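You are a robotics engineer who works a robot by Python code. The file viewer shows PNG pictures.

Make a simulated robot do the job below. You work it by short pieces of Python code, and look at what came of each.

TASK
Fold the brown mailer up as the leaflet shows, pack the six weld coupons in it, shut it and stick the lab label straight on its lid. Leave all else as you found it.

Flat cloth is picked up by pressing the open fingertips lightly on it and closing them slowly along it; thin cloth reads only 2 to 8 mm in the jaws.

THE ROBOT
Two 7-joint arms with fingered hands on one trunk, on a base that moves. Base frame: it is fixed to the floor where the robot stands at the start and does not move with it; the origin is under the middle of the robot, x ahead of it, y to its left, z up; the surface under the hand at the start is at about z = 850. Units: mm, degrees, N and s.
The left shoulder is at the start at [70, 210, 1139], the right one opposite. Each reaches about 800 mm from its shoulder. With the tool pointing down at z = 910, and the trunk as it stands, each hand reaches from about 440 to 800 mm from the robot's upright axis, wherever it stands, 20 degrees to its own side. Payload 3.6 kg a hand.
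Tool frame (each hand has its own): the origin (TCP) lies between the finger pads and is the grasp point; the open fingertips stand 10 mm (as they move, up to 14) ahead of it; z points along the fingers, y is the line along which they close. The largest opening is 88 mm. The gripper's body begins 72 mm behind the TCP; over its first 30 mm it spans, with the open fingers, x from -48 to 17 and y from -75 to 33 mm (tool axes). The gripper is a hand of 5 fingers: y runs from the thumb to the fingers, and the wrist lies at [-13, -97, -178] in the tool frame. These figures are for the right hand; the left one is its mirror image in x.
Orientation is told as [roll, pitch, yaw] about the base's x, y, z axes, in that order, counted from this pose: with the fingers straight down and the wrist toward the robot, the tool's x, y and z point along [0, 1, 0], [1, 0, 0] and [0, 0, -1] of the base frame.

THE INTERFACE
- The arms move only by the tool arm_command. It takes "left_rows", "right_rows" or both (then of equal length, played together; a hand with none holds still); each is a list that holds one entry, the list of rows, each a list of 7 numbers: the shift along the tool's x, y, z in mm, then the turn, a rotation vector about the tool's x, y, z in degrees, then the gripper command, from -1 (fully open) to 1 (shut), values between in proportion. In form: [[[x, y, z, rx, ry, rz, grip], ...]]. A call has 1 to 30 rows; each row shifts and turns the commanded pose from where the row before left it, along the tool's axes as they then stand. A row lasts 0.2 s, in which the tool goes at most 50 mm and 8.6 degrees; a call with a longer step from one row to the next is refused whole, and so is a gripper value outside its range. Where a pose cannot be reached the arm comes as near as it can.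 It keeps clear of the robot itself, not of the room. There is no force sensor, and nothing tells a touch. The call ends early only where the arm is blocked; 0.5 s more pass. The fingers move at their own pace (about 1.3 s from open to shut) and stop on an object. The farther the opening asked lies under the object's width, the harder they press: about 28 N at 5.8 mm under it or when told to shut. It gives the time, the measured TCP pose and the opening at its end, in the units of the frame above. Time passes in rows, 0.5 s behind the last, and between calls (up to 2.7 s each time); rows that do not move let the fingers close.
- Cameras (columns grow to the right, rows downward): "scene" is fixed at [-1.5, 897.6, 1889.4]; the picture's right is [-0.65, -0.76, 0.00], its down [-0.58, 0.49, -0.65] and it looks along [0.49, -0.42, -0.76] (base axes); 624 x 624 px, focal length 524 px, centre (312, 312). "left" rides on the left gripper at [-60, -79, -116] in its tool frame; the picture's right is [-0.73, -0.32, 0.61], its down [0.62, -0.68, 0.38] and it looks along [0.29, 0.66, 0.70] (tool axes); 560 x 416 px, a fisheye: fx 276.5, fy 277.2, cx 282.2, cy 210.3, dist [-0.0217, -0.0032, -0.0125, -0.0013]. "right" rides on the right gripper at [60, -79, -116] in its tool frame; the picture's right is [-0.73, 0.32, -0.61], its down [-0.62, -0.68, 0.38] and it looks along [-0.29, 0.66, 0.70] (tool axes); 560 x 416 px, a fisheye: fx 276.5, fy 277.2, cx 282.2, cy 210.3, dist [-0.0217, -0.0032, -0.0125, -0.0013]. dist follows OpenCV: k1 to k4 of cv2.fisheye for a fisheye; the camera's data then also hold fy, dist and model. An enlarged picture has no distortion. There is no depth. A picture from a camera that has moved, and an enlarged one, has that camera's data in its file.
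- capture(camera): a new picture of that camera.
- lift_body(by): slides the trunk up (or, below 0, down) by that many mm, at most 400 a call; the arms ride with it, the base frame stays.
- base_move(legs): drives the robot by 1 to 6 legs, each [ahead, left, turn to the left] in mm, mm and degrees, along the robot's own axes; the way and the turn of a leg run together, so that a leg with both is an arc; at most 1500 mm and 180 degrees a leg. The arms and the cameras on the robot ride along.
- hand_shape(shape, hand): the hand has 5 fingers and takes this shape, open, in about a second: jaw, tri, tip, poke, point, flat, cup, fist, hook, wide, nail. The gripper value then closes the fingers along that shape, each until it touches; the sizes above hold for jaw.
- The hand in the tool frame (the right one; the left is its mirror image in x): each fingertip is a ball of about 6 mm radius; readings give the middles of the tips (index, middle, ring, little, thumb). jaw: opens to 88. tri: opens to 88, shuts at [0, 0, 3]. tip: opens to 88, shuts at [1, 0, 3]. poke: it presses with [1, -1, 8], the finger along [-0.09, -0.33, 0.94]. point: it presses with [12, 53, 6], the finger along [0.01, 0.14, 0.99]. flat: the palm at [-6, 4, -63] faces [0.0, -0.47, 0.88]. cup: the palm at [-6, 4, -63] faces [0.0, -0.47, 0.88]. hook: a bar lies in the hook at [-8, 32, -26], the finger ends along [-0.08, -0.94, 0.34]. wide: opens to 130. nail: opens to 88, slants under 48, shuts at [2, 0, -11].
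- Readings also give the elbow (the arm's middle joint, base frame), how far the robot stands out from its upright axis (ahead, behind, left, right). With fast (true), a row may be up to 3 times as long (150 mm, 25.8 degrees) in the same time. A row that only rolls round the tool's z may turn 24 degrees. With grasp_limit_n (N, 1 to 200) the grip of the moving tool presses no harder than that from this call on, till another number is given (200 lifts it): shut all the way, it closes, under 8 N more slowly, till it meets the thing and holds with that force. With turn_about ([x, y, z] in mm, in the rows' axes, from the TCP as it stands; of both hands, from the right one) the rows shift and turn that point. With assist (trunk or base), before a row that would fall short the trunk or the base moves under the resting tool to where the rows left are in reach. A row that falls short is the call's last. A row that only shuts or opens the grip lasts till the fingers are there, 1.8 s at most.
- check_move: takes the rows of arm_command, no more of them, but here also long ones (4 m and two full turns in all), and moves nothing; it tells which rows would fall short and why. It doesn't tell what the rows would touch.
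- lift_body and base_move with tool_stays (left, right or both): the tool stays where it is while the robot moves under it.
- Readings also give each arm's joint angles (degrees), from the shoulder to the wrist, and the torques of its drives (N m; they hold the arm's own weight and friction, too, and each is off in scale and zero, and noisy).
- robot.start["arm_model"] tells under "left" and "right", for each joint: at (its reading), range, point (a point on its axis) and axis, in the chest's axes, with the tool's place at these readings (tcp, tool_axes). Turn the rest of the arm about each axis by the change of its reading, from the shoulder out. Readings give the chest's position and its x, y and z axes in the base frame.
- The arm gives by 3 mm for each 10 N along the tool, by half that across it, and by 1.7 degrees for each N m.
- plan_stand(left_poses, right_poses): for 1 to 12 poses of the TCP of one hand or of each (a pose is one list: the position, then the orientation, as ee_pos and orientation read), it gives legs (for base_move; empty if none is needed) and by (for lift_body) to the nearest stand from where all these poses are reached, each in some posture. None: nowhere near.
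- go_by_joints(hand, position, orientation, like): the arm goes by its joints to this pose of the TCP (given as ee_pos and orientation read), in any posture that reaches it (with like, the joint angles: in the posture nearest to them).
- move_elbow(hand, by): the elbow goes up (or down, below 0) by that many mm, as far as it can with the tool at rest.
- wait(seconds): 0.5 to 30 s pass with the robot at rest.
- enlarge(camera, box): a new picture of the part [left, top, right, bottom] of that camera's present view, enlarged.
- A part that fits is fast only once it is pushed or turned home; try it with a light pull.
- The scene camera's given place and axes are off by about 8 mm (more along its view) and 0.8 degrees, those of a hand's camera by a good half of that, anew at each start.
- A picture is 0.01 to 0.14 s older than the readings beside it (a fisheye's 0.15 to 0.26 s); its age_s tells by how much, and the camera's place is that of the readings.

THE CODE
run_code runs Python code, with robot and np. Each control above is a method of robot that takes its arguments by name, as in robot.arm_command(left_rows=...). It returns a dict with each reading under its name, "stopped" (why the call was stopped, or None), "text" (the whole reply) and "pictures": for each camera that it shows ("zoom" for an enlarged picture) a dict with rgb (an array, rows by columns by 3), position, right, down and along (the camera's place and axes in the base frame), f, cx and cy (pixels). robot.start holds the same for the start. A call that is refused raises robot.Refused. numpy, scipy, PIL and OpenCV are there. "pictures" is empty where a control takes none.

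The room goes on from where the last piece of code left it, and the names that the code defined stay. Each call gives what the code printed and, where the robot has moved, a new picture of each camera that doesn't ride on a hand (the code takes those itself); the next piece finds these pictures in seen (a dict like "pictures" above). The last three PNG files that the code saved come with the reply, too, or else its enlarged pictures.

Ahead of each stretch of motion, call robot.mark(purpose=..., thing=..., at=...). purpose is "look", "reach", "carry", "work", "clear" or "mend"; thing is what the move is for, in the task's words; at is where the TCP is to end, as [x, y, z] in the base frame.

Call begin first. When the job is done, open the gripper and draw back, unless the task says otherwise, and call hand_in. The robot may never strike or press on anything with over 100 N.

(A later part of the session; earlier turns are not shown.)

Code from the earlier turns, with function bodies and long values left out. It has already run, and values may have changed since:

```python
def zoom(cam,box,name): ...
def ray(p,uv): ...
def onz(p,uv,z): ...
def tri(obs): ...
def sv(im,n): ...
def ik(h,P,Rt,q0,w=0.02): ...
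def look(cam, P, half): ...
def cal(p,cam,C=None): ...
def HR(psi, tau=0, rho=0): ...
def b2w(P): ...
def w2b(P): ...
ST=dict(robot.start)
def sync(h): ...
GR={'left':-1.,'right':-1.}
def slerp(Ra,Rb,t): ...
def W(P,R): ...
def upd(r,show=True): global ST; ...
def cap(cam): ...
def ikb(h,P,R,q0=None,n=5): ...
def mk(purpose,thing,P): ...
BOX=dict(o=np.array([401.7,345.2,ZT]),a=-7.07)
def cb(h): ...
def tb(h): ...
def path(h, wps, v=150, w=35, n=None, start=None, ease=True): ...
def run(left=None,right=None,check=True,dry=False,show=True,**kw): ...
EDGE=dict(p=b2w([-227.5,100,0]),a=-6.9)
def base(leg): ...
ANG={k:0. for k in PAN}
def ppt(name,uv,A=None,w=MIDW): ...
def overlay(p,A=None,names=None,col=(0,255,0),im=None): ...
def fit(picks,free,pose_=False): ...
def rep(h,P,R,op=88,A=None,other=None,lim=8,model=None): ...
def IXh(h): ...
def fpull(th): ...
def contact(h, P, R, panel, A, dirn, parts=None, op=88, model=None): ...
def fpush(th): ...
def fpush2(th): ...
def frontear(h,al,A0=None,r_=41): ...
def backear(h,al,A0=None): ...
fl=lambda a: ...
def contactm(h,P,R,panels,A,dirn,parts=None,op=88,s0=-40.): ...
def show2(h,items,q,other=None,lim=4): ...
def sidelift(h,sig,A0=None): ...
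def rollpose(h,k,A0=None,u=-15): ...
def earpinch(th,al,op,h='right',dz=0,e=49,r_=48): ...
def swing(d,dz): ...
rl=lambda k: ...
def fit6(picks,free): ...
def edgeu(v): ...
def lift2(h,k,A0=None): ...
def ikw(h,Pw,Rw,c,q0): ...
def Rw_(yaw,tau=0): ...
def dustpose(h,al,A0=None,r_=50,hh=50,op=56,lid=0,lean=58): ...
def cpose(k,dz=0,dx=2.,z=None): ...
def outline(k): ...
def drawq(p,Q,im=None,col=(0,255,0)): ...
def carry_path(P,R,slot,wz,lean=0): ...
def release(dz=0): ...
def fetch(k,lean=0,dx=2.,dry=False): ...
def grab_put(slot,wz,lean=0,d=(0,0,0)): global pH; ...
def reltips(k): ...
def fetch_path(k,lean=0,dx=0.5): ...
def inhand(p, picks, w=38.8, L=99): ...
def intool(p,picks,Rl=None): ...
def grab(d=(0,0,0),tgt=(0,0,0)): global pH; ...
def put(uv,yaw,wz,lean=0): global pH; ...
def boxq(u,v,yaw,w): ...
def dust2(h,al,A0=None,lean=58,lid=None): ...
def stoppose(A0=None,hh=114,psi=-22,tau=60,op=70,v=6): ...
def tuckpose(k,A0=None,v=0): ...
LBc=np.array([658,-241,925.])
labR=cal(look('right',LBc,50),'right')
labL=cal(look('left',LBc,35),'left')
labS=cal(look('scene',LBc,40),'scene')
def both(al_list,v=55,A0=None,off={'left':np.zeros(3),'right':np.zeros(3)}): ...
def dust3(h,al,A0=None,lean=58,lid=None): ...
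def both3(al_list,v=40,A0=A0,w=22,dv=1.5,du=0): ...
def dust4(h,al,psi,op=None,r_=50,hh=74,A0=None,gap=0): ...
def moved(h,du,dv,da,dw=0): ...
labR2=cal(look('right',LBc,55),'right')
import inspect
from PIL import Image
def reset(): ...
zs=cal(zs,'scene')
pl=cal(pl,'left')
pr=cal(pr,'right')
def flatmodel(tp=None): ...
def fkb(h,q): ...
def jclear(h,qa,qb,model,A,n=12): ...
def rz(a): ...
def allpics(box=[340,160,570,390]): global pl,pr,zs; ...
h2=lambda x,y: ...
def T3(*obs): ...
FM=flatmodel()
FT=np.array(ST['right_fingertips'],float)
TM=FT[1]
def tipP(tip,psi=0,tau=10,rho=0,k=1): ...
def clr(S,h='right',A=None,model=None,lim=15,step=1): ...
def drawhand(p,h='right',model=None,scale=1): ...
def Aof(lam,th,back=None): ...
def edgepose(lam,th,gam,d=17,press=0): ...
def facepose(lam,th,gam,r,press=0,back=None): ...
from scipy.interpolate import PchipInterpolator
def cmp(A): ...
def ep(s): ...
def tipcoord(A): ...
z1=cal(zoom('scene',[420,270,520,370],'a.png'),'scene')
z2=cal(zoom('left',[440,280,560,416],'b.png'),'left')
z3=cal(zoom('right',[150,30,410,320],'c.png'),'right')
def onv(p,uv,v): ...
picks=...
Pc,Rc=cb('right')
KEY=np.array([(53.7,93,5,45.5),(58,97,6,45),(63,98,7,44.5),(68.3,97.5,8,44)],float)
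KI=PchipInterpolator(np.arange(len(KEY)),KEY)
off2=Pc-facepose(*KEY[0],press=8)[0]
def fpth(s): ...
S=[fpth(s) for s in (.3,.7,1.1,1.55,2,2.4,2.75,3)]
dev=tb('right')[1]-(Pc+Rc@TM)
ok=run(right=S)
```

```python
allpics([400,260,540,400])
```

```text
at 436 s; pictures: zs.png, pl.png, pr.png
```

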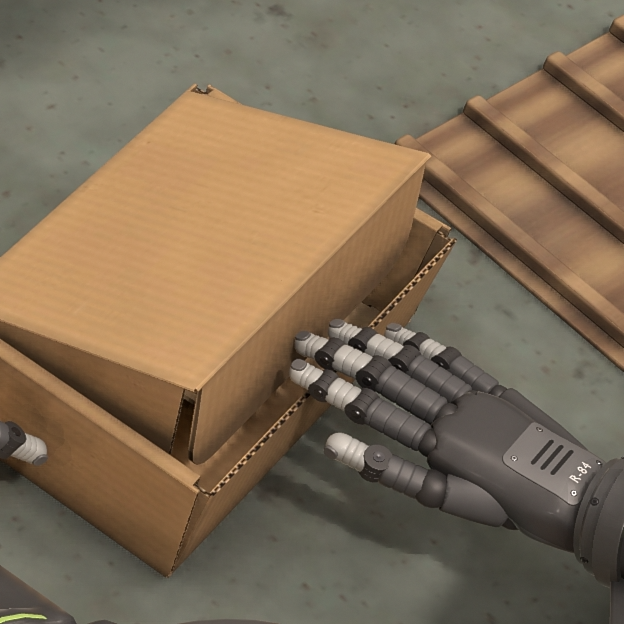

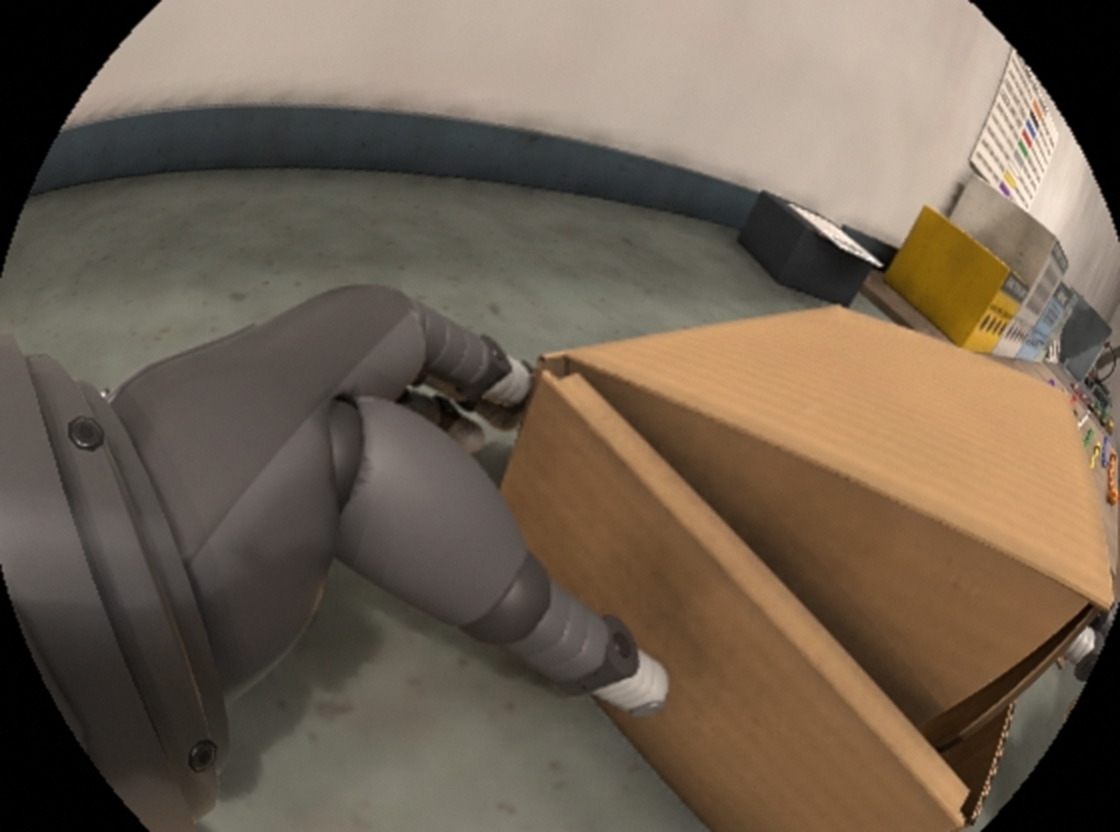

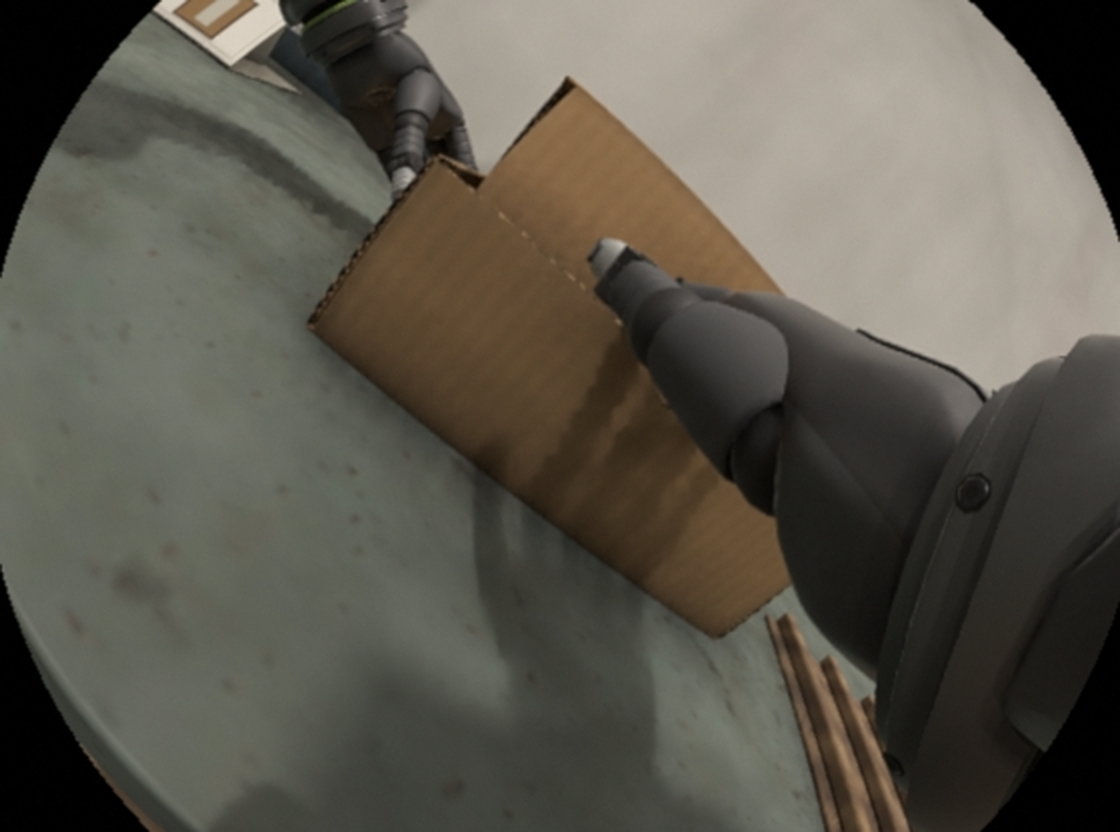

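```python
picks=[(zs,'lid',(304.5,107.5),(197,390)),(zs,'lid',(304.5,-107.5),(431,155)),(zs,'front',(-155,-115.5),(455,240)),(zs,'front',(-155,115.5),(206,493)),(zs,'base',(-77,118.5),(168,575)),
(pl,'lid',(304.5,107.5),h2(1108,607)),(pr,'lid',(304.5,107.5),h2(569,78)),(pr,'front',(-155,115.5),h2(440,158)),(pr,'base',(-77,118.5),h2(310,325)),(pr,'base',(-77,-118.5),h2(721,636))]
ANG.update(Aof(68.3,97.5)); fit(picks,['lid'],True); print(BOX, ANG['lid']+ANG['back']-90)
ql=np.array(ST['left_joint angles']); PLc,RLc=cb('left')
print(HR(-19,0,-58).round(2), RLc.round(2))
for psi,tau,rho in ((-19,0,-20),(-25,10,-15),(-35,15,-10),(-30,20,-5),(-30,20,-25)):
    R=HR(psi,tau,rho)
    for w_ in np.arange(150,100,-1.):
        P=np.array([-30,45,w_]); t=rep('left',P,R,op=0,lim=0.5)
        if t: break
    print(psi,tau,rho,P,rep('left',P,R,op=0,lim=6),ikb('left',P,R,q0=ql),ikb('left',P-np.array([10,0,40]),R,q0=ql)[0])
```

```text
{'lid': 73.7} dpose [ 0.3 -0.2 -0.1] res [-1.6 -0.6 -0.4 -0.5  0.8  0.1  2.2  1.  -0.9  0.3 -0.8  1.8  0.9 -0.6  2.1 -0.2  1.4 -2.1 -0.5  0.1]
{'o': array([408. , 140.1, 850. ]), 'a': np.float64(5.7605581077760375)} 68.97325241699104
[[ 0.2  0.9 -0.3]
 [ 0.5 -0.3 -0.8]
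 [-0.8  0.  -0.5]] [[ 0.2  0.9 -0.3]
 [ 0.5 -0.3 -0.8]
 [-0.8  0.  -0.5]]
-19 0 -20 [-30.  45. 138.] lid:thT+0,ringT+4,midT+4 (array([ 64.8,  23.5, -86.1,  86. ,  39.5, -49.1,  75.8]), np.float64(0.0), 32, array([-194.,  417.,  351.])) [ 58.8  22.2 -84.6  83.4  33.9 -46.9  75.7]
-25 10 -15 [-30.  45. 139.] lid:thT+0 (array([ 59.4,  24.3, -82.6,  90.5,  23.7, -50.4,  75.7]), np.float64(0.0), 31, array([-206.,  424.,  329.])) [ 50.4  22.3 -77.   87.5  17.4 -48.6  72.2]
-35 15 -10 [-30.  45. 140.] lid:thT+0 (array([ 59.3,  25.9, -83.6,  91.3,  21.2, -44.4,  67.8]), np.float64(0.0), 37, array([-207.,  432.,  329.])) [ 48.9  23.6 -76.   88.1  15.5 -42.9  62.2]
-30 20 -5 [-30.  45. 140.] lid:thT+0 (array([ 55.4,  23.9, -82.1,  93.8,   6.5, -53. ,  74.5]), np.float64(0.0), 28, array([-217.,  424.,  311.])) [ 45.3  21.5 -75.3  90.1  -0.3 -50.1  70.1]
-30 20 -25 [-30.  45. 140.] lid:thT+0 (array([ 43.7,  26.3, -66.8,  92.2,  13.6, -37.8,  71.6]), np.float64(0.0), 43, array([-249.,  445.,  274.])) [ 37.2  23.7 -63.7  88.3   8.8 -33.8  69.6]
at 436 s; pictures: none, as the robot has not moved
```

```python
RLp=HR(-22,4,-22)
for w_ in np.arange(150,100,-.5):
    PLp=np.array([-32,40,w_])
    if rep('left',PLp,RLp,op=3,lim=0.3): break
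print(PLp)
SL=path('left',[(np.array([60,133,85.]),RLc,-1),(np.array([48,128,150.]),slerp(RLc,RLp,.3),-.6),(np.array([-15,68,172.]),slerp(RLc,RLp,.9),.75),(PLp+np.array([0,0,12]),RLp,.93),(PLp+np.array([0,0,-1.5]),RLp,.93)],v=140)
print(len(SL)); clr(SL,'left',lim=12)
mk('reach','brown mailer lid',PLp)
ok=run(left=SL)
if ok: print(tb('left'),tb('right'))
```

```text
[-32.  40. 140.]
11
0 [ 54. 124.  63.] back:idxT+8 | lid:idxT+10 | beL:idxT+8 | outL:thT+12
9 [-32.  40. 152.] lid:thT+11
10 [-32.  40. 138.] lid:thT-1,ringT+4,midT+5,idxT+8 | tuck:thT+6,thM+10
left box [-33.5  38.8 138.1] ori [-22.2  -3.9 -15.3] open 4.0 q [  97.   14. -134.   89.   27.  -26.  130.] dev [-1.5 -1.2 -0.4] 0.6
right box [-135.8   20.4   30.1] ori [  0.3 -30.7   5.6] open 0.1 q [  57.   32. -118.  102.  -31.  -68.  118.] dev [-1.3 -0.3  1.5] 0.8
[[-30.7  31.4 137.8]
 [-23.6  42.8 132.4]
 [-18.2  56.2 129.3]
 [-11.1  68.4 135. ]
 [-41.9  40.1 135.7]] [[ -77.2   30.9   89.3]
 [ -69.9   11.1   93.8]
 [ -75.4   -6.9   89.1]
 [ -96.1  -25.6   88.9]
 [-115.3   55.    89.1]]
at 438 s; pictures: scene
```

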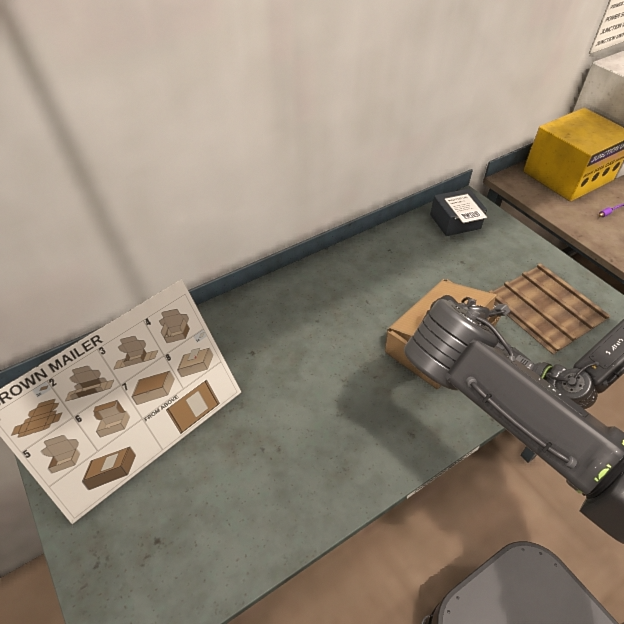

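```python
allpics([400,260,540,400])
```

```text
at 438 s; pictures: zs.png, pl.png, pr.png
```

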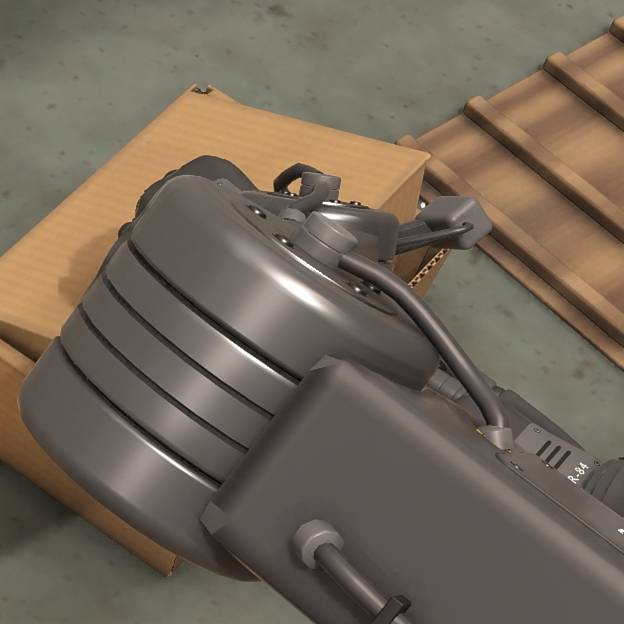

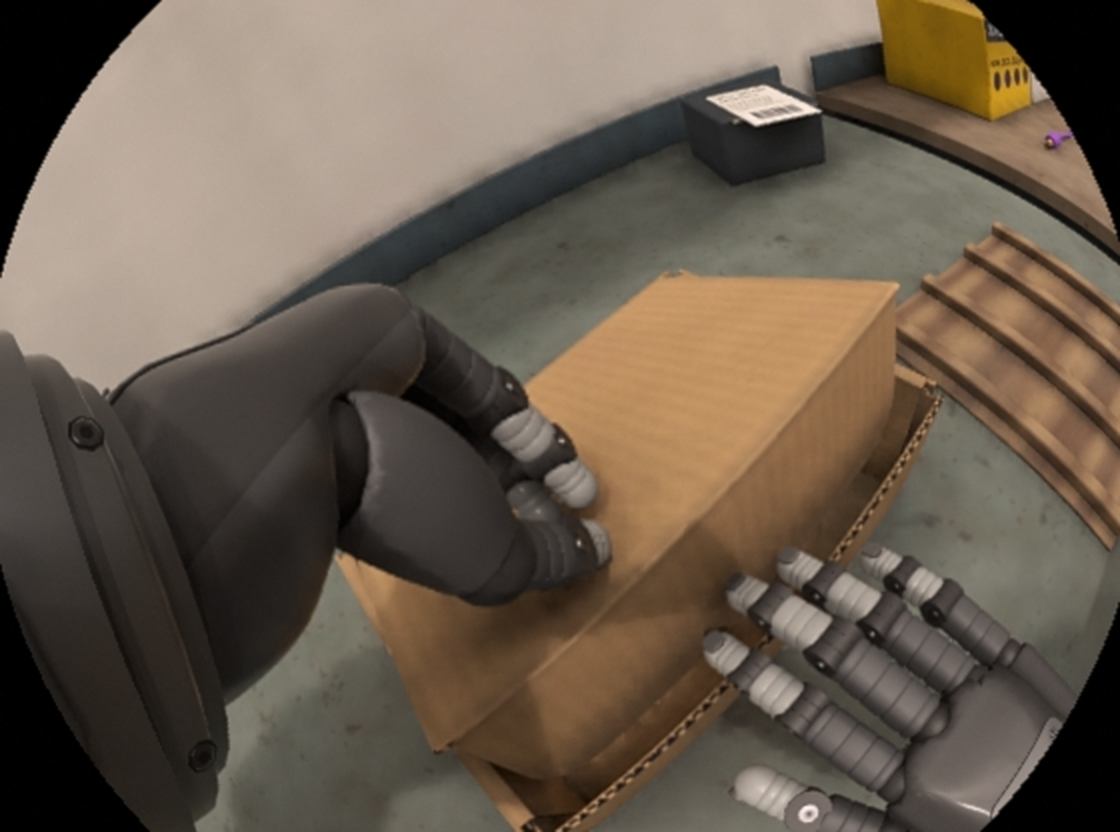

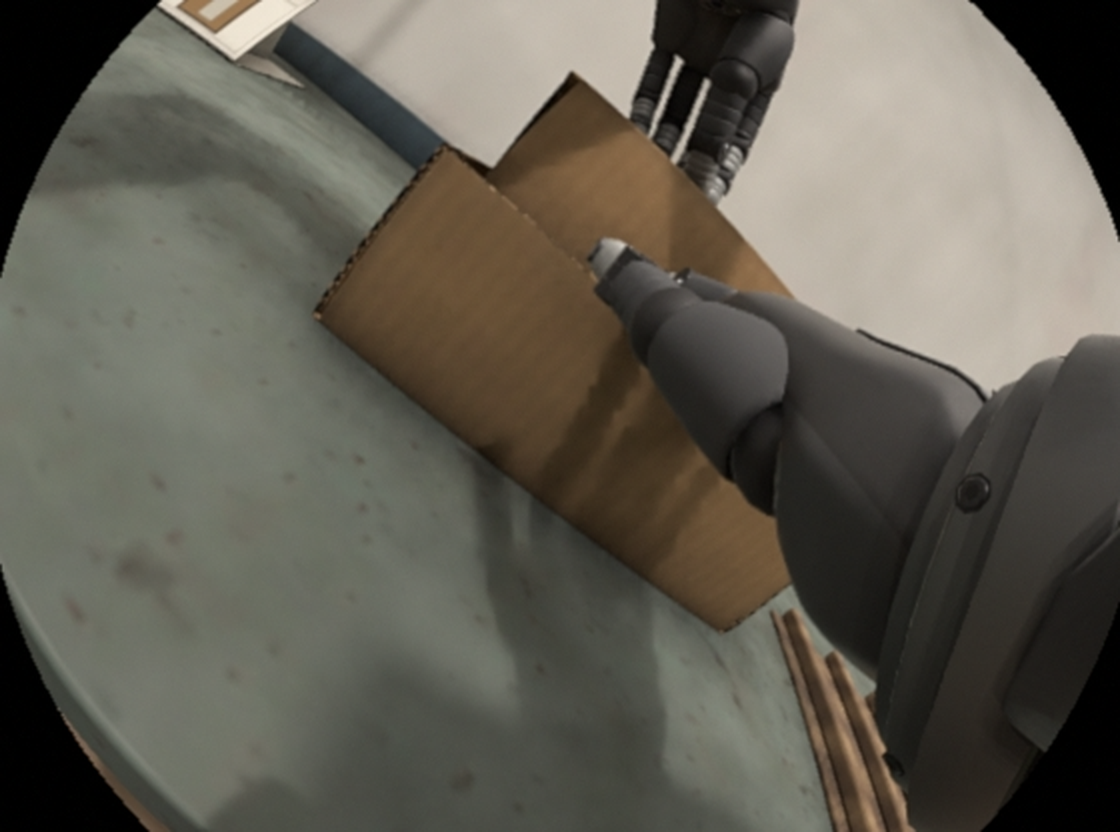

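```python
PLc,RLc2=cb('left'); Pc,Rc=cb('right')
SL=[(PLc+np.array([du,0,dw]),RLc2,.93) for du,dw in ((-.5,-1.5),(-1.3,-4),(-2.8,-9),(-5,-17),(-7,-26),(-8.7,-35),(-9.6,-42),(-10,-46),(-10,-48))]
SR_=[(Pc+np.array([du,0,dw]),Rc,-1) for du,dw in ((-4,.5),(-11,1.5),(-20,3),(-30,5),(-38,7),(-43,8),(-45,9))]
mk('work','brown mailer lid',SL[-1][0])
ok=run(left=SL,right=SR_)
if ok: print(tb('left'),ST['left_joint torques'])
```

```text
left box [-42.   39.8  92.6] ori [-22.   -4.2 -15.5] open 2.4 q [  85.   16. -126.   85.   22.  -29.  123.] dev [ 0.  -0.2  2.1] 0.9
right box [-179.9   21.9   39.1] ori [  0.3 -30.2   5.6] open 0.1 q [  50.   38. -112.  110.  -35.  -71.  111.] dev [-0.4  1.2  1.5] 0.3
[[-38.1  31.8  92.6]
 [-32.1  43.7  87. ]
 [-25.8  57.   84.1]
 [-19.5  69.3  89.6]
 [-49.8  41.5  89.6]] [9.82, -0.43, 2.04, 0.7, 0.35, 0.01, 0.05]
at 441 s; pictures: scene
```

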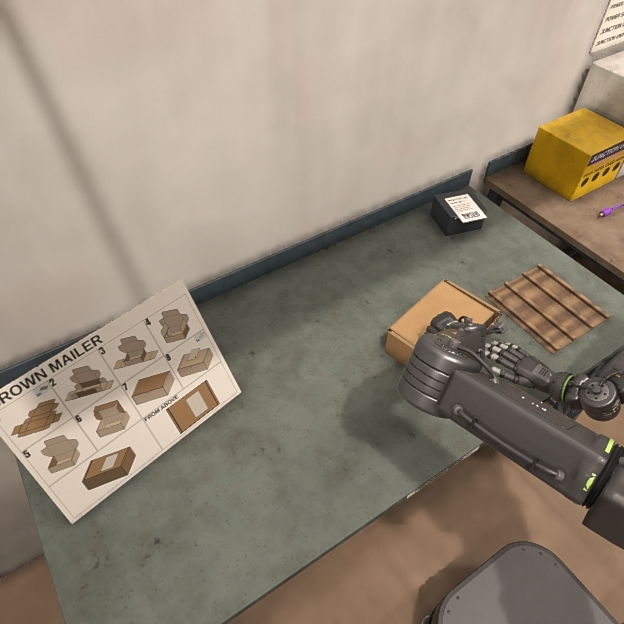

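```python
allpics([400,260,540,400])
```

```text
at 441 s; pictures: zs.png, pl.png, pr.png
```

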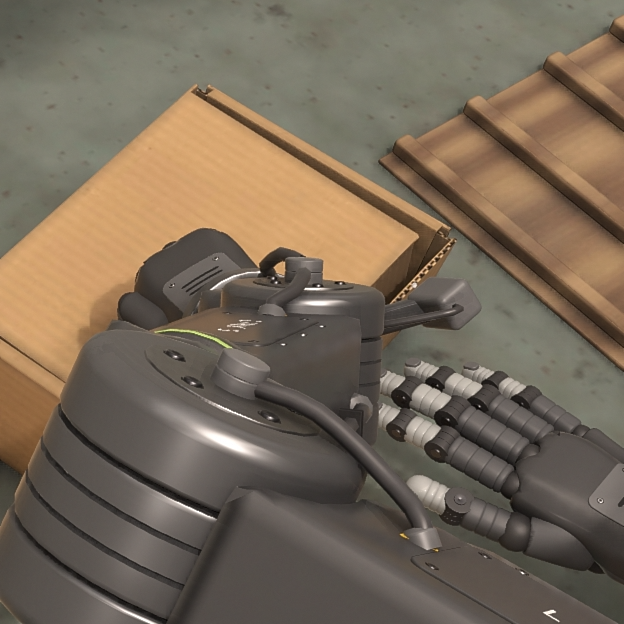

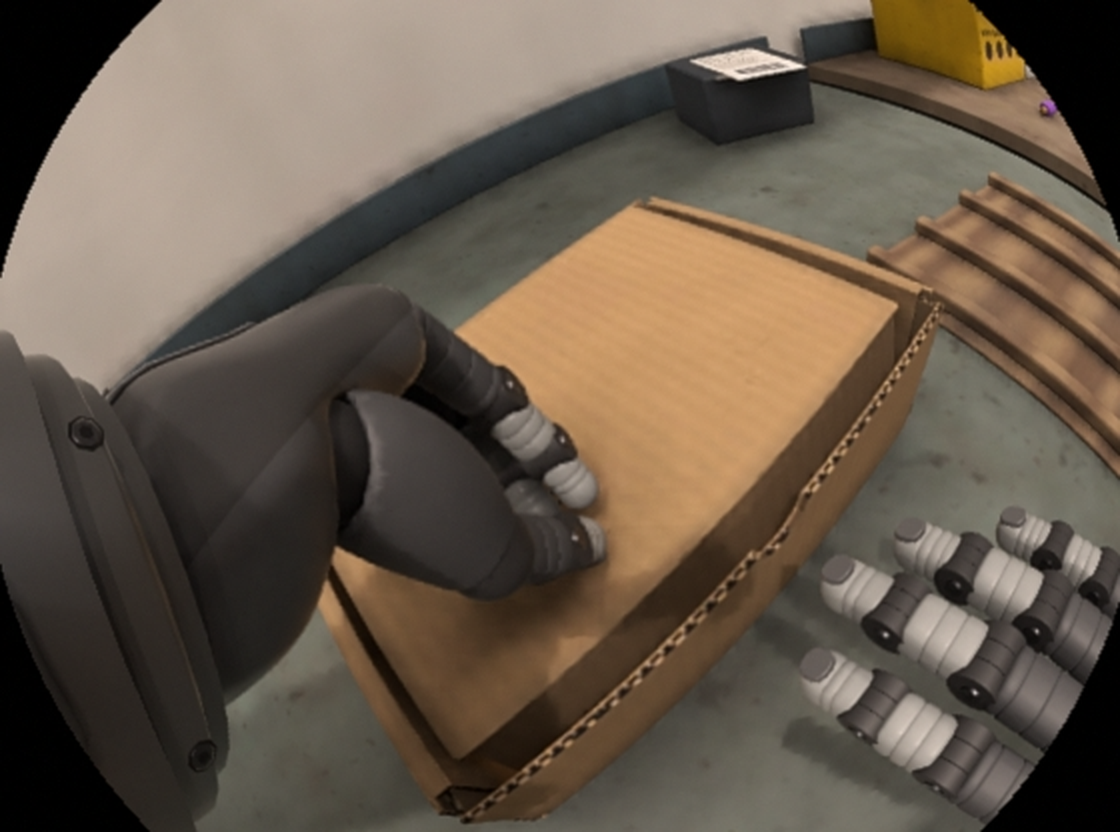

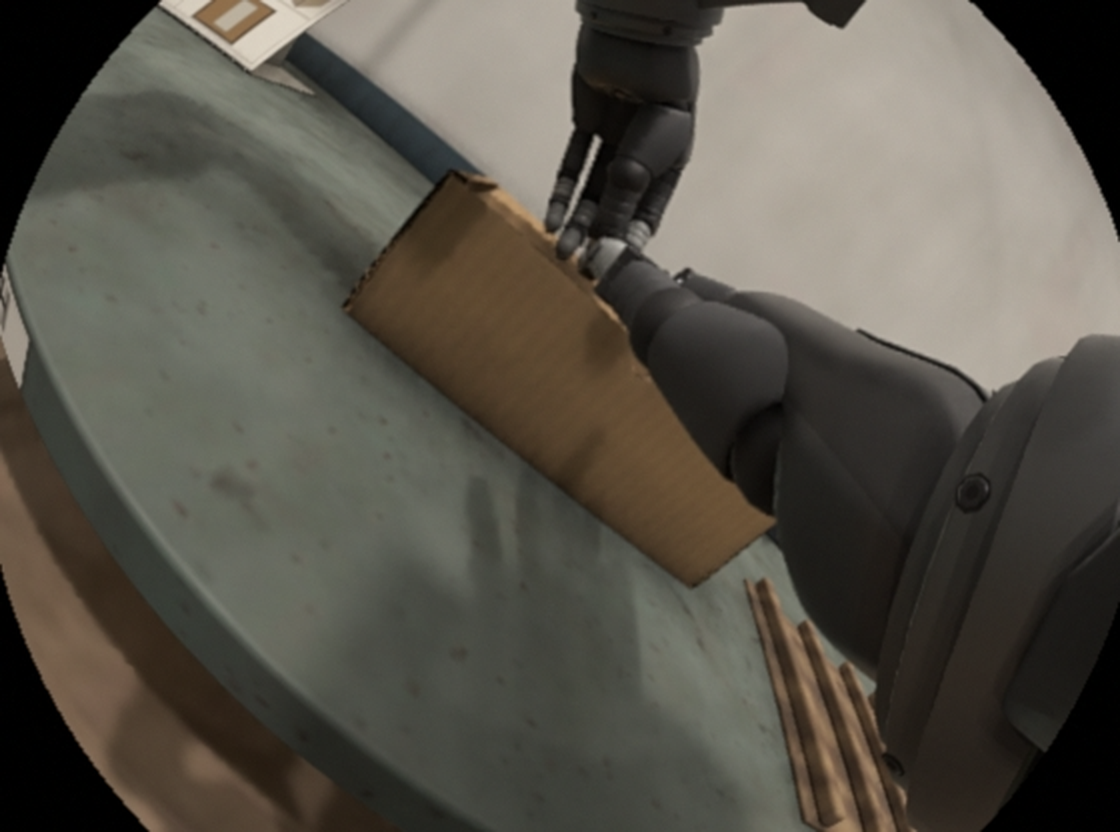

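```python
labL2=cal(look('left',LBc,28),'left')
Image.fromarray(labL2['rgb']).save('a.png')
Image.fromarray(labS['rgb']).save('b.png')
Image.fromarray(labR2['rgb']).save('c.png')
print(labS['position'],labR2['position'],labR['position'],labL['position'],labL2['position'])
```

```text
[   5.2  897.3 1886.6] [ 357.4   24.3 1122.5] [ 302.   -66.7 1104.9] [ 383.7  400.1 1101.9] [ 278.3  187.5 1065.7]
at 441 s; pictures: a.png, b.png, c.png
```

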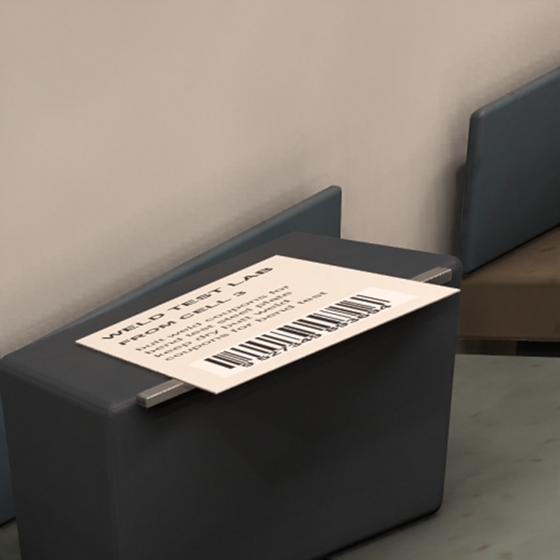

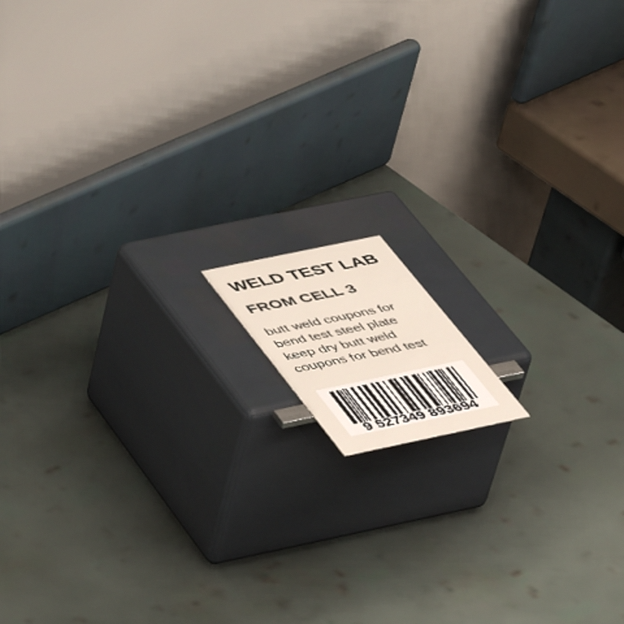

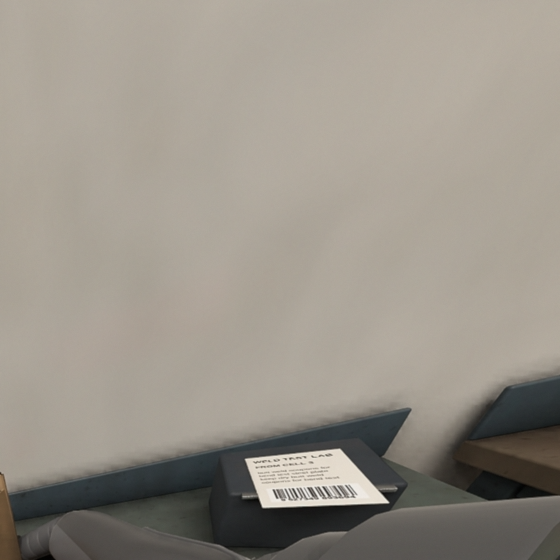

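```python
C={'BL':[(labS,(344,456)),(labL2,(216,392)),(labR2,(262,508))],'BR':[(labS,(530,416)),(labL2,(460,290)),(labR2,(389,503))],
'TL':[(labS,(201,271)),(labL2,(75,341)),(labR2,(245,459))],'TR':[(labS,(381,236)),(labL2,(280,255)),(labR2,(338,448))],
'lipL':[(labS,(281,422)),(labL2,(146,400))],'lipR':[(labS,(524,371)),(labL2,(453,271))],'dBL':[(labS,(213,562))],'dBR':[(labS,(486,508)),(labL2,(441,510))]}
LC={}
for k,o in C.items():
    if len(o)>1: r=tri(o); LC[k]=r[0]; print(k,r)
    else: print(k,onz(o[0][0],o[0][1],850))
e1=(LC['TL']+LC['TR']-LC['BL']-LC['BR'])/2; e2=(LC['BL']+LC['TL']-LC['BR']-LC['TR'])/2
print(np.linalg.norm(e1),np.linalg.norm(e2),np.degrees(np.arctan2(e1[1],e1[0])),np.degrees(np.arctan2(e2[1],e2[0]))-90)
NB=(LC['BL']+LC['BR'])/2; print(NB,(LC['lipL']-NB)@e1/np.linalg.norm(e1),(LC['lipR']-NB)@e1/np.linalg.norm(e1))
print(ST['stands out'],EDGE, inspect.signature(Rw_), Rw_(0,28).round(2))
print(ST['robot x, y, heading'],ST['chest position'],ST['right_ee_pos'],ST['left_ee_pos'])
```

```text
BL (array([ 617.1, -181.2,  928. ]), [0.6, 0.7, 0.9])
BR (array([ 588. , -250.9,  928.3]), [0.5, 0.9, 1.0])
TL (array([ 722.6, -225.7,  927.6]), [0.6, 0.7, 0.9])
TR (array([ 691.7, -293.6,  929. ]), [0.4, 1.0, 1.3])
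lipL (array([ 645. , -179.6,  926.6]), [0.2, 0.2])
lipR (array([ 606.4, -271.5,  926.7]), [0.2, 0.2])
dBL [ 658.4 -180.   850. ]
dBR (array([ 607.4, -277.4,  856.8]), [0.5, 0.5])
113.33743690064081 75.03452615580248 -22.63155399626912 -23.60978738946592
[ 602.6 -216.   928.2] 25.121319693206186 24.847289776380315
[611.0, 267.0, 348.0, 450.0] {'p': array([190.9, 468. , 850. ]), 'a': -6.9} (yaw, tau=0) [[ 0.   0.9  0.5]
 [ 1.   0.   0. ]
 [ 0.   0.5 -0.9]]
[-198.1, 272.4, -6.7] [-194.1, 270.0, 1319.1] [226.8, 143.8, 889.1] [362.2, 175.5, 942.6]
at 441 s; pictures: none, as the robot has not moved
```

```python
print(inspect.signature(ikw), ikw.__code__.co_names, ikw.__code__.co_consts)
LY=-23.0; e1=np.array([np.cos(np.radians(LY)),np.sin(np.radians(LY)),0]); e2=np.array([-e1[1],e1[0],0])
TAU=58
Pg=NB+13.5*e1+np.array([0,0,1.6]); Rg=Rw_(LY,TAU)
Pp=b2w(np.array([-33,0,100.])); Rp=Rw_(BOX['a'],TAU)
def ikat(h,Pw,Rw,x,y,hd,z,q0):
    Ax=rz(hd); c=np.array([x,y,z])+Ax@np.array([4,-2,0.])
    Pc=Ax.T@(Pw-c); Rc=Ax.T@Rw
    bestq=None
    r=ik(h,Pc,Rc,np.array(q0,float))
    q=r[0]; rng=np.array(robot.start['arm_model'][h]['range'])
    return q,r[1],np.min(np.minimum(q-rng[:,0],rng[:,1]-q))
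print(ik('right',np.array([500,-200,-300.]),Rw_(0,58),np.array([50,38,-112,110,-35,-71,111.])))
for (x,y,hd,z) in [(-120,160,-6.7,1120),(-120,160,-6.7,1200),(-130,200,-6.7,1150),(-100,200,-6.7,1200),(-80,200,-6.7,1250),(-120,130,-6.7,1200),(-60,230,-15,1250),(-100,230,-15,1180)]:
    out=[]
    for P,R in ((Pg,Rg),(Pp,Rp)):
        q,e,m=ikat('right',P,R,x,y,hd,z,[45,35,-100,100,-35,-60,105])
        out.append(f"{q.round()} e{e:.1f} m{m:.0f}")
    print((x,y,hd,z),*out)
```

```text
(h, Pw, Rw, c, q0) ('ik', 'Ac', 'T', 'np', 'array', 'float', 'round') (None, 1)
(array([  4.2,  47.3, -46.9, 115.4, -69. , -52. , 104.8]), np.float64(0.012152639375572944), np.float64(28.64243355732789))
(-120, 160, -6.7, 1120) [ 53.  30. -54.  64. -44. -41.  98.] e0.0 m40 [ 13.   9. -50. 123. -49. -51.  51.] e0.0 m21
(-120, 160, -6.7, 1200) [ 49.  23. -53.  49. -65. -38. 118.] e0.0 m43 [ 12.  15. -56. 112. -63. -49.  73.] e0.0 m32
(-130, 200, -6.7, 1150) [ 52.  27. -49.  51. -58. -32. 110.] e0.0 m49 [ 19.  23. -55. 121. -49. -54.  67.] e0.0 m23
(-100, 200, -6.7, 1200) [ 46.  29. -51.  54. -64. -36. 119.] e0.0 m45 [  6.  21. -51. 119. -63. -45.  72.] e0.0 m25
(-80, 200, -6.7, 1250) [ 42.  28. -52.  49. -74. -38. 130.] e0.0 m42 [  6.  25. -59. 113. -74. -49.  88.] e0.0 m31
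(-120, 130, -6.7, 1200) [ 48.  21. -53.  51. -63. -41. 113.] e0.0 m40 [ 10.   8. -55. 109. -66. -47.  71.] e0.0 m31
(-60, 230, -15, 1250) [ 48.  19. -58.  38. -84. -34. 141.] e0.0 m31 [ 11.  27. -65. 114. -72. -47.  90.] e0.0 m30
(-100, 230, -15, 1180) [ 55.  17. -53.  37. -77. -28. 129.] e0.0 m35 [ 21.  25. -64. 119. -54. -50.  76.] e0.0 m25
at 441 s; pictures: none, as the robot has not moved
```

```python
RBw=W(np.zeros(3),np.eye(3))[1]
def wb(Pw,Rw): return w2b(np.array(Pw,float)), W(np.zeros(3),np.eye(3))[1].T@Rw
DB=np.array([98,-72,-130.])
Ppre=Pg-85*e1+np.array([0,0,14])
PRa,RRa=wb(Ppre-DB,Rg)
PLa=w2b(b2w(np.array([-20,310,135.]))-DB); RLa=HR(-45,10,-15)
print(PRa,PLa)
PLc,RLc2=cb('left'); Pc,Rc=cb('right')
ANG.update(Aof(90,84))
SL=path('left',[(PLc+np.array([0,2,25]),RLc2,.93),(PLc+np.array([-20,90,90]),slerp(RLc2,RLa,.35),.93),(PLa,RLa,.93)],n=15)
SR_=path('right',[(Pc+np.array([10,-70,45]),slerp(Rc,RRa,.15)),(np.array([-90,-170,150.]),slerp(Rc,RRa,.6)),(PRa,RRa)],n=15)
clr(SL,'left',lim=10);clr(SR_,model=FM,lim=30)
run(left=SL,right=SR_,dry=True)
print(ikb('left',PLa,RLa,q0=np.array(ST['left_joint angles'])))
```

```text
[   4.9 -258.   223.8] [-110.3  391.5  265. ]
CHECK: every row is in reach
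left 
(array([ 57.3,  94.3, -69.6, 120.8, 111.4, -33.7, -14.2]), np.float64(0.0), 23, array([-399.,  679.,  476.]))
at 441 s; pictures: scene
```

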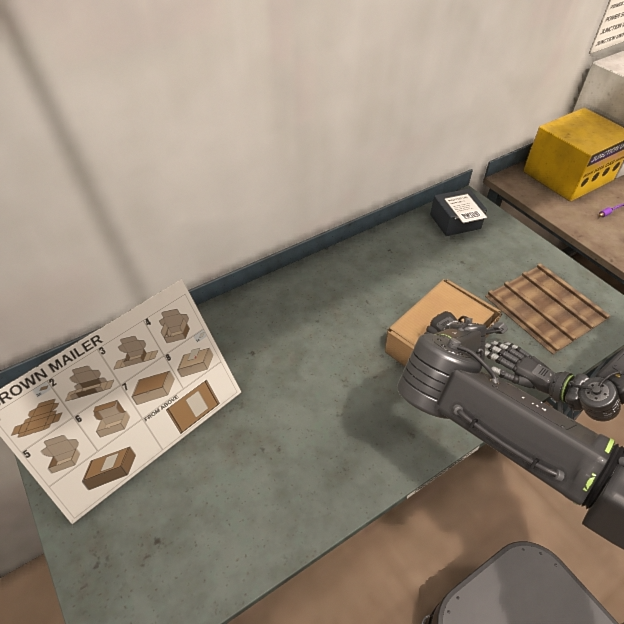

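```python
PLa=w2b(b2w(np.array([30,225,150.]))-DB)
SL=path('left',[(PLc+np.array([0,2,25]),RLc2,.93),(PLc+np.array([-5,80,90]),slerp(RLc2,RLa,.35),.93),(PLa,RLa,.93)],n=15)
robot.mark(purpose='reach',thing='lab label',at=[float(x) for x in Ppre-DB])
ok=run(left=SL,right=SR_)
```

```text
left box [-55.7 308.7 278.8] ori [-15.5  -9.8 -37. ] open 2.4 q [ 121.   72. -134.  115.  107.  -25.    2.] dev [ 4.6  2.3 -1.2] 0.5
right box [   1.9 -258.1  225.3] ori [  1.1 -58.2 -23.8] open 0.1 q [ 65.  50. -97.  88. -36. -66. 122.] dev [-3.  -0.1  1.5] 0.6
at 446 s; pictures: scene
```

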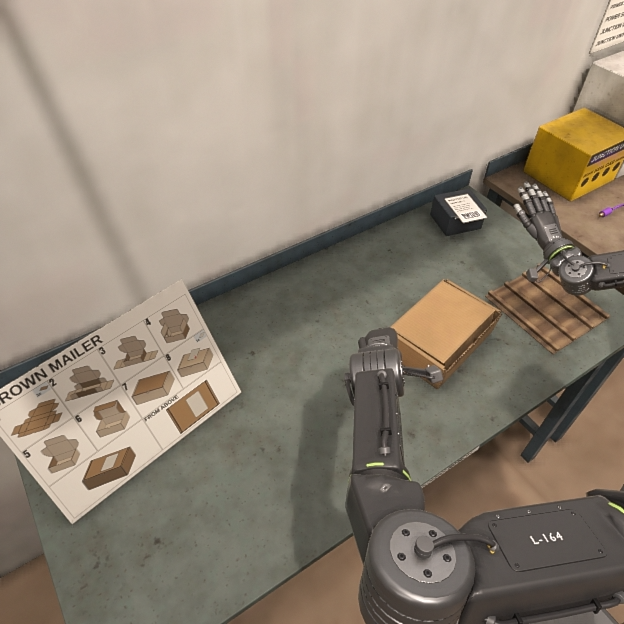

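```python
allpics([380,270,510,400])
z2=cal(look('left',b2w(np.array([0,0,60.])),85),'left'); Image.fromarray(z2['rgb']).save('pl.png')
```

```text
at 446 s; pictures: zs.png, pr.png, pl.png
```

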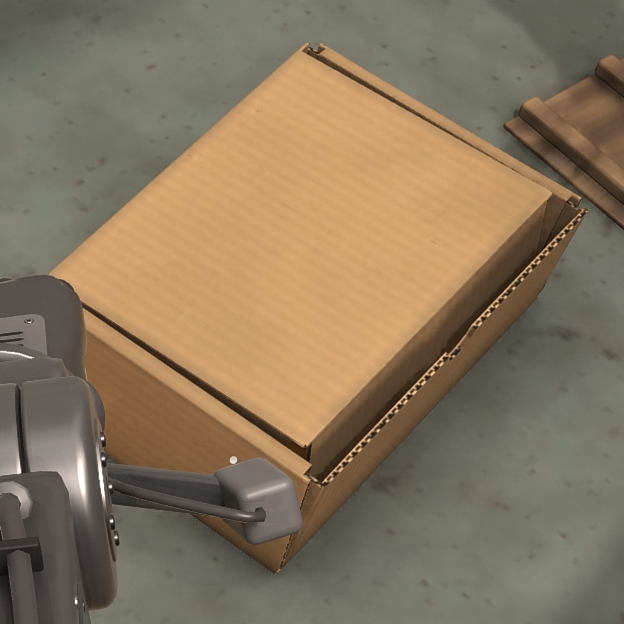

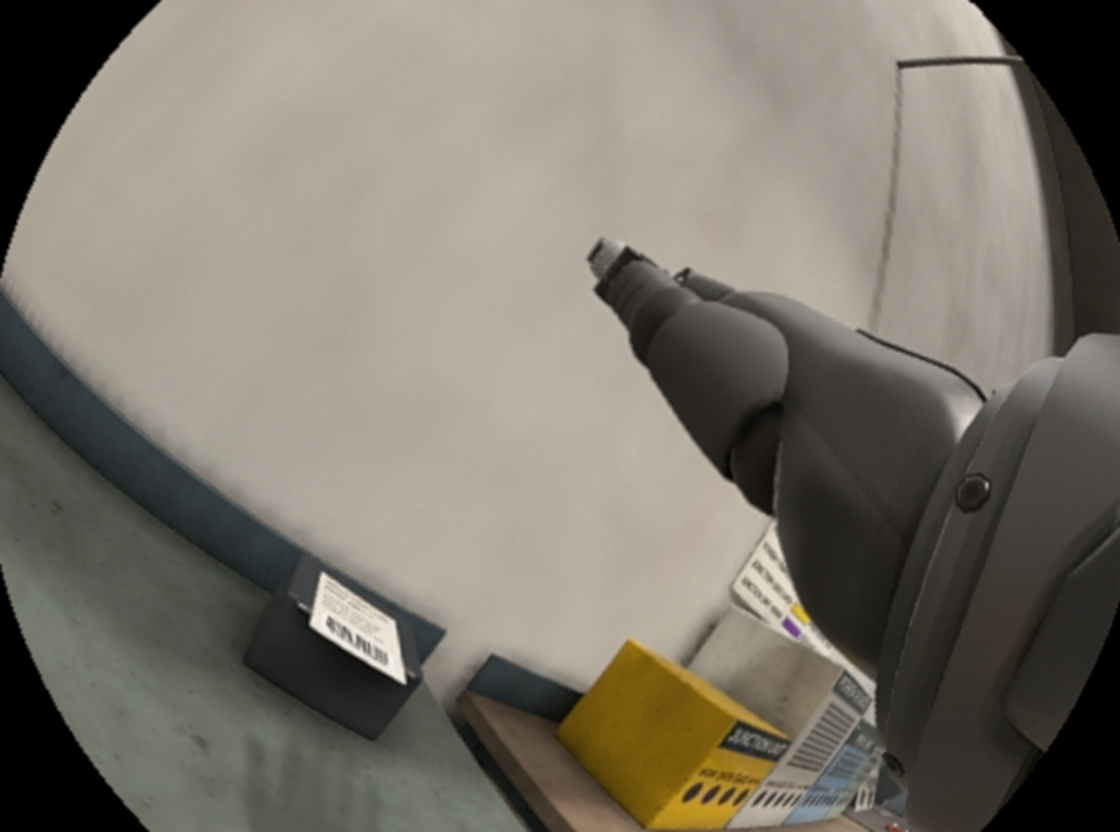

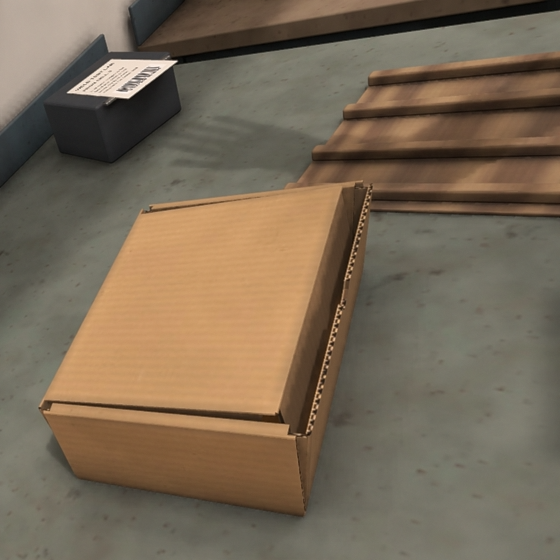

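```python
picks=[(zs,'lid',(304.5,107.5),(308,446)),(zs,'lid',(304.5,-107.5),(551,196)),(zs,'front',(-155,-115.5),(586,211)),(zs,'front',(-155,115.5),(319,484)),(zs,'base',(-77,118.5),(277,572)),(zs,'back',(155,-115.5),(306,45)),
(z2,'lid',(304.5,107.5),(280,414)),(z2,'lid',(304.5,-107.5),(345,186)),(z2,'front',(-155,115.5),(306,434)),(z2,'front',(-155,-115.5),(371,186)),(z2,'base',(-77,118.5),(303,516)),(z2,'base',(77,118.5),(74,477)),(z2,'back',(155,115.5),(41,407)),(z2,'back',(155,-115.5),(141,212))]
fit(picks,['lid','back','front'],True); print(BOX, ANG['lid']+ANG['back']-90, ppt('lid',(304,0),w=0), ppt('lid',(155,0),w=0))
sv(overlay(z2,ANG,['lid','back','front','outL','outR']),'b.png')
z3=cal(look('left',b2w(np.array([-65,100,80.])),25),'left'); Image.fromarray(z3['rgb']).save('c.png')
```

```text
{'lid': 90.4, 'back': 87.3, 'front': 84.8} dpose [0.7 0.2 0.3] res [-0.2  0.5  1.5 -1.5 -0.  -1.   1.9  0.4 -0.9 -0.3  2.9  0.1 -1.6  0.8 -2.9  1.   0.5  1.7 -1.5 -0.4 -1.3  0.4  2.5  1.3  0.2  2.1  2.4 -1.7]
{'o': array([408.7, 140.3, 850. ]), 'a': np.float64(6.0744056798995)} 87.61803928276316 [[-68.1   0.   86.9]] [[80.8  0.  80.7]]
at 446 s; pictures: b.png, c.png
```

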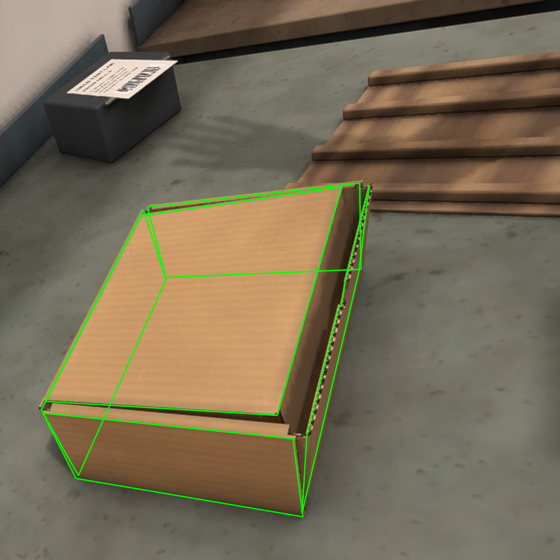

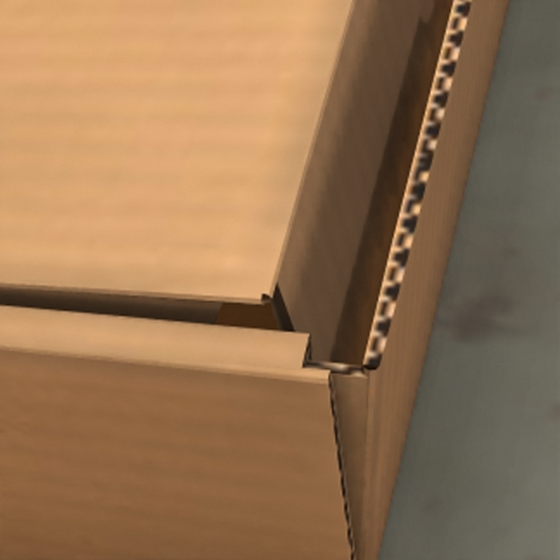

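```python
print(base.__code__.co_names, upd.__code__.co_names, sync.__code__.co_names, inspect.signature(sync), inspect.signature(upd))
robot.mark(purpose='reach',thing='lab label',at=[float(x) for x in Ppre])
r=robot.hand_shape(shape='jaw',hand='right'); upd(r); GR['right']=-1
print(r['stopped'], ST['right_shape'], ST['right_opening'])
if not r['stopped']:
    base([106,-60,0])
    print(ST['stopped'],ST['robot x, y, heading'],ST['chest position'],ST['right_ee_pos'],ST['left_ee_pos'],Ppre)
```

```text
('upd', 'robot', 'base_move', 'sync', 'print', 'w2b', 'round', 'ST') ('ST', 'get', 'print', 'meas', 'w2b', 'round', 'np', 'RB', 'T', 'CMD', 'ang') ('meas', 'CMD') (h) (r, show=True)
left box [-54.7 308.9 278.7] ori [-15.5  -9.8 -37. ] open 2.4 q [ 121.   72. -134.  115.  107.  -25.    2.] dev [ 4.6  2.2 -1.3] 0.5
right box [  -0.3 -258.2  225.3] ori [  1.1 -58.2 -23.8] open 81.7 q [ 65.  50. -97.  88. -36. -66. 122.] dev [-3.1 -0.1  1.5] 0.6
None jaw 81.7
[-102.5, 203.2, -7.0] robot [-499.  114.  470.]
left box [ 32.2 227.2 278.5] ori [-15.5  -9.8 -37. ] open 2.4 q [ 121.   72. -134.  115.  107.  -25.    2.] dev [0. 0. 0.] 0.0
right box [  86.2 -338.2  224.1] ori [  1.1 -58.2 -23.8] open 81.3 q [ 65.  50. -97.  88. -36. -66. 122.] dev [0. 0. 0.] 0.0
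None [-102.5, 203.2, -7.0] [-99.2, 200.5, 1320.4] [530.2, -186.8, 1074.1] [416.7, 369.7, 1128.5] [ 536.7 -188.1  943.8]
at 449 s; pictures: scene
```

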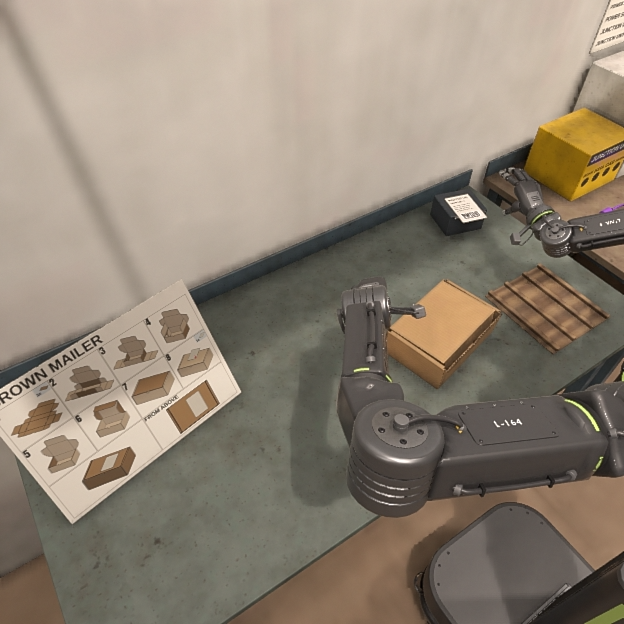

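```python
t=tri([(z2,(316,147)),(zs,(526,99))]); print(t)
if t[0][2]<885:
    r=robot.lift_body(by=-130); upd(r,False); sync('left'); sync('right')
    print(r['stopped'],ST['chest position'],ST['right_ee_pos'],ST['left_ee_pos'],ST['right_elbow'])
```

```text
(array([380.5,  10.2, 961.1]), [9.2, 9.2])
at 449 s; pictures: none, as the robot has not moved
```

```python
pr=cal(cap('right'),'right')
zr=cal(look('right',NB+20*e1,55),'right')
Q=np.array([LC[k] for k in ('BL','BR','TR','TL')])
sv(drawq(zr,Q),'a.png')
zs=cal(zoom('scene',[380,270,510,400],'zs.png'),'scene'); sv(overlay(zs,ANG,['lid','front']),'zs.png')
zq=cal(zoom('scene',[420,160,600,340],'c.png'),'scene')
```

```text
at 454 s; pictures: a.png, zs.png, c.png
```

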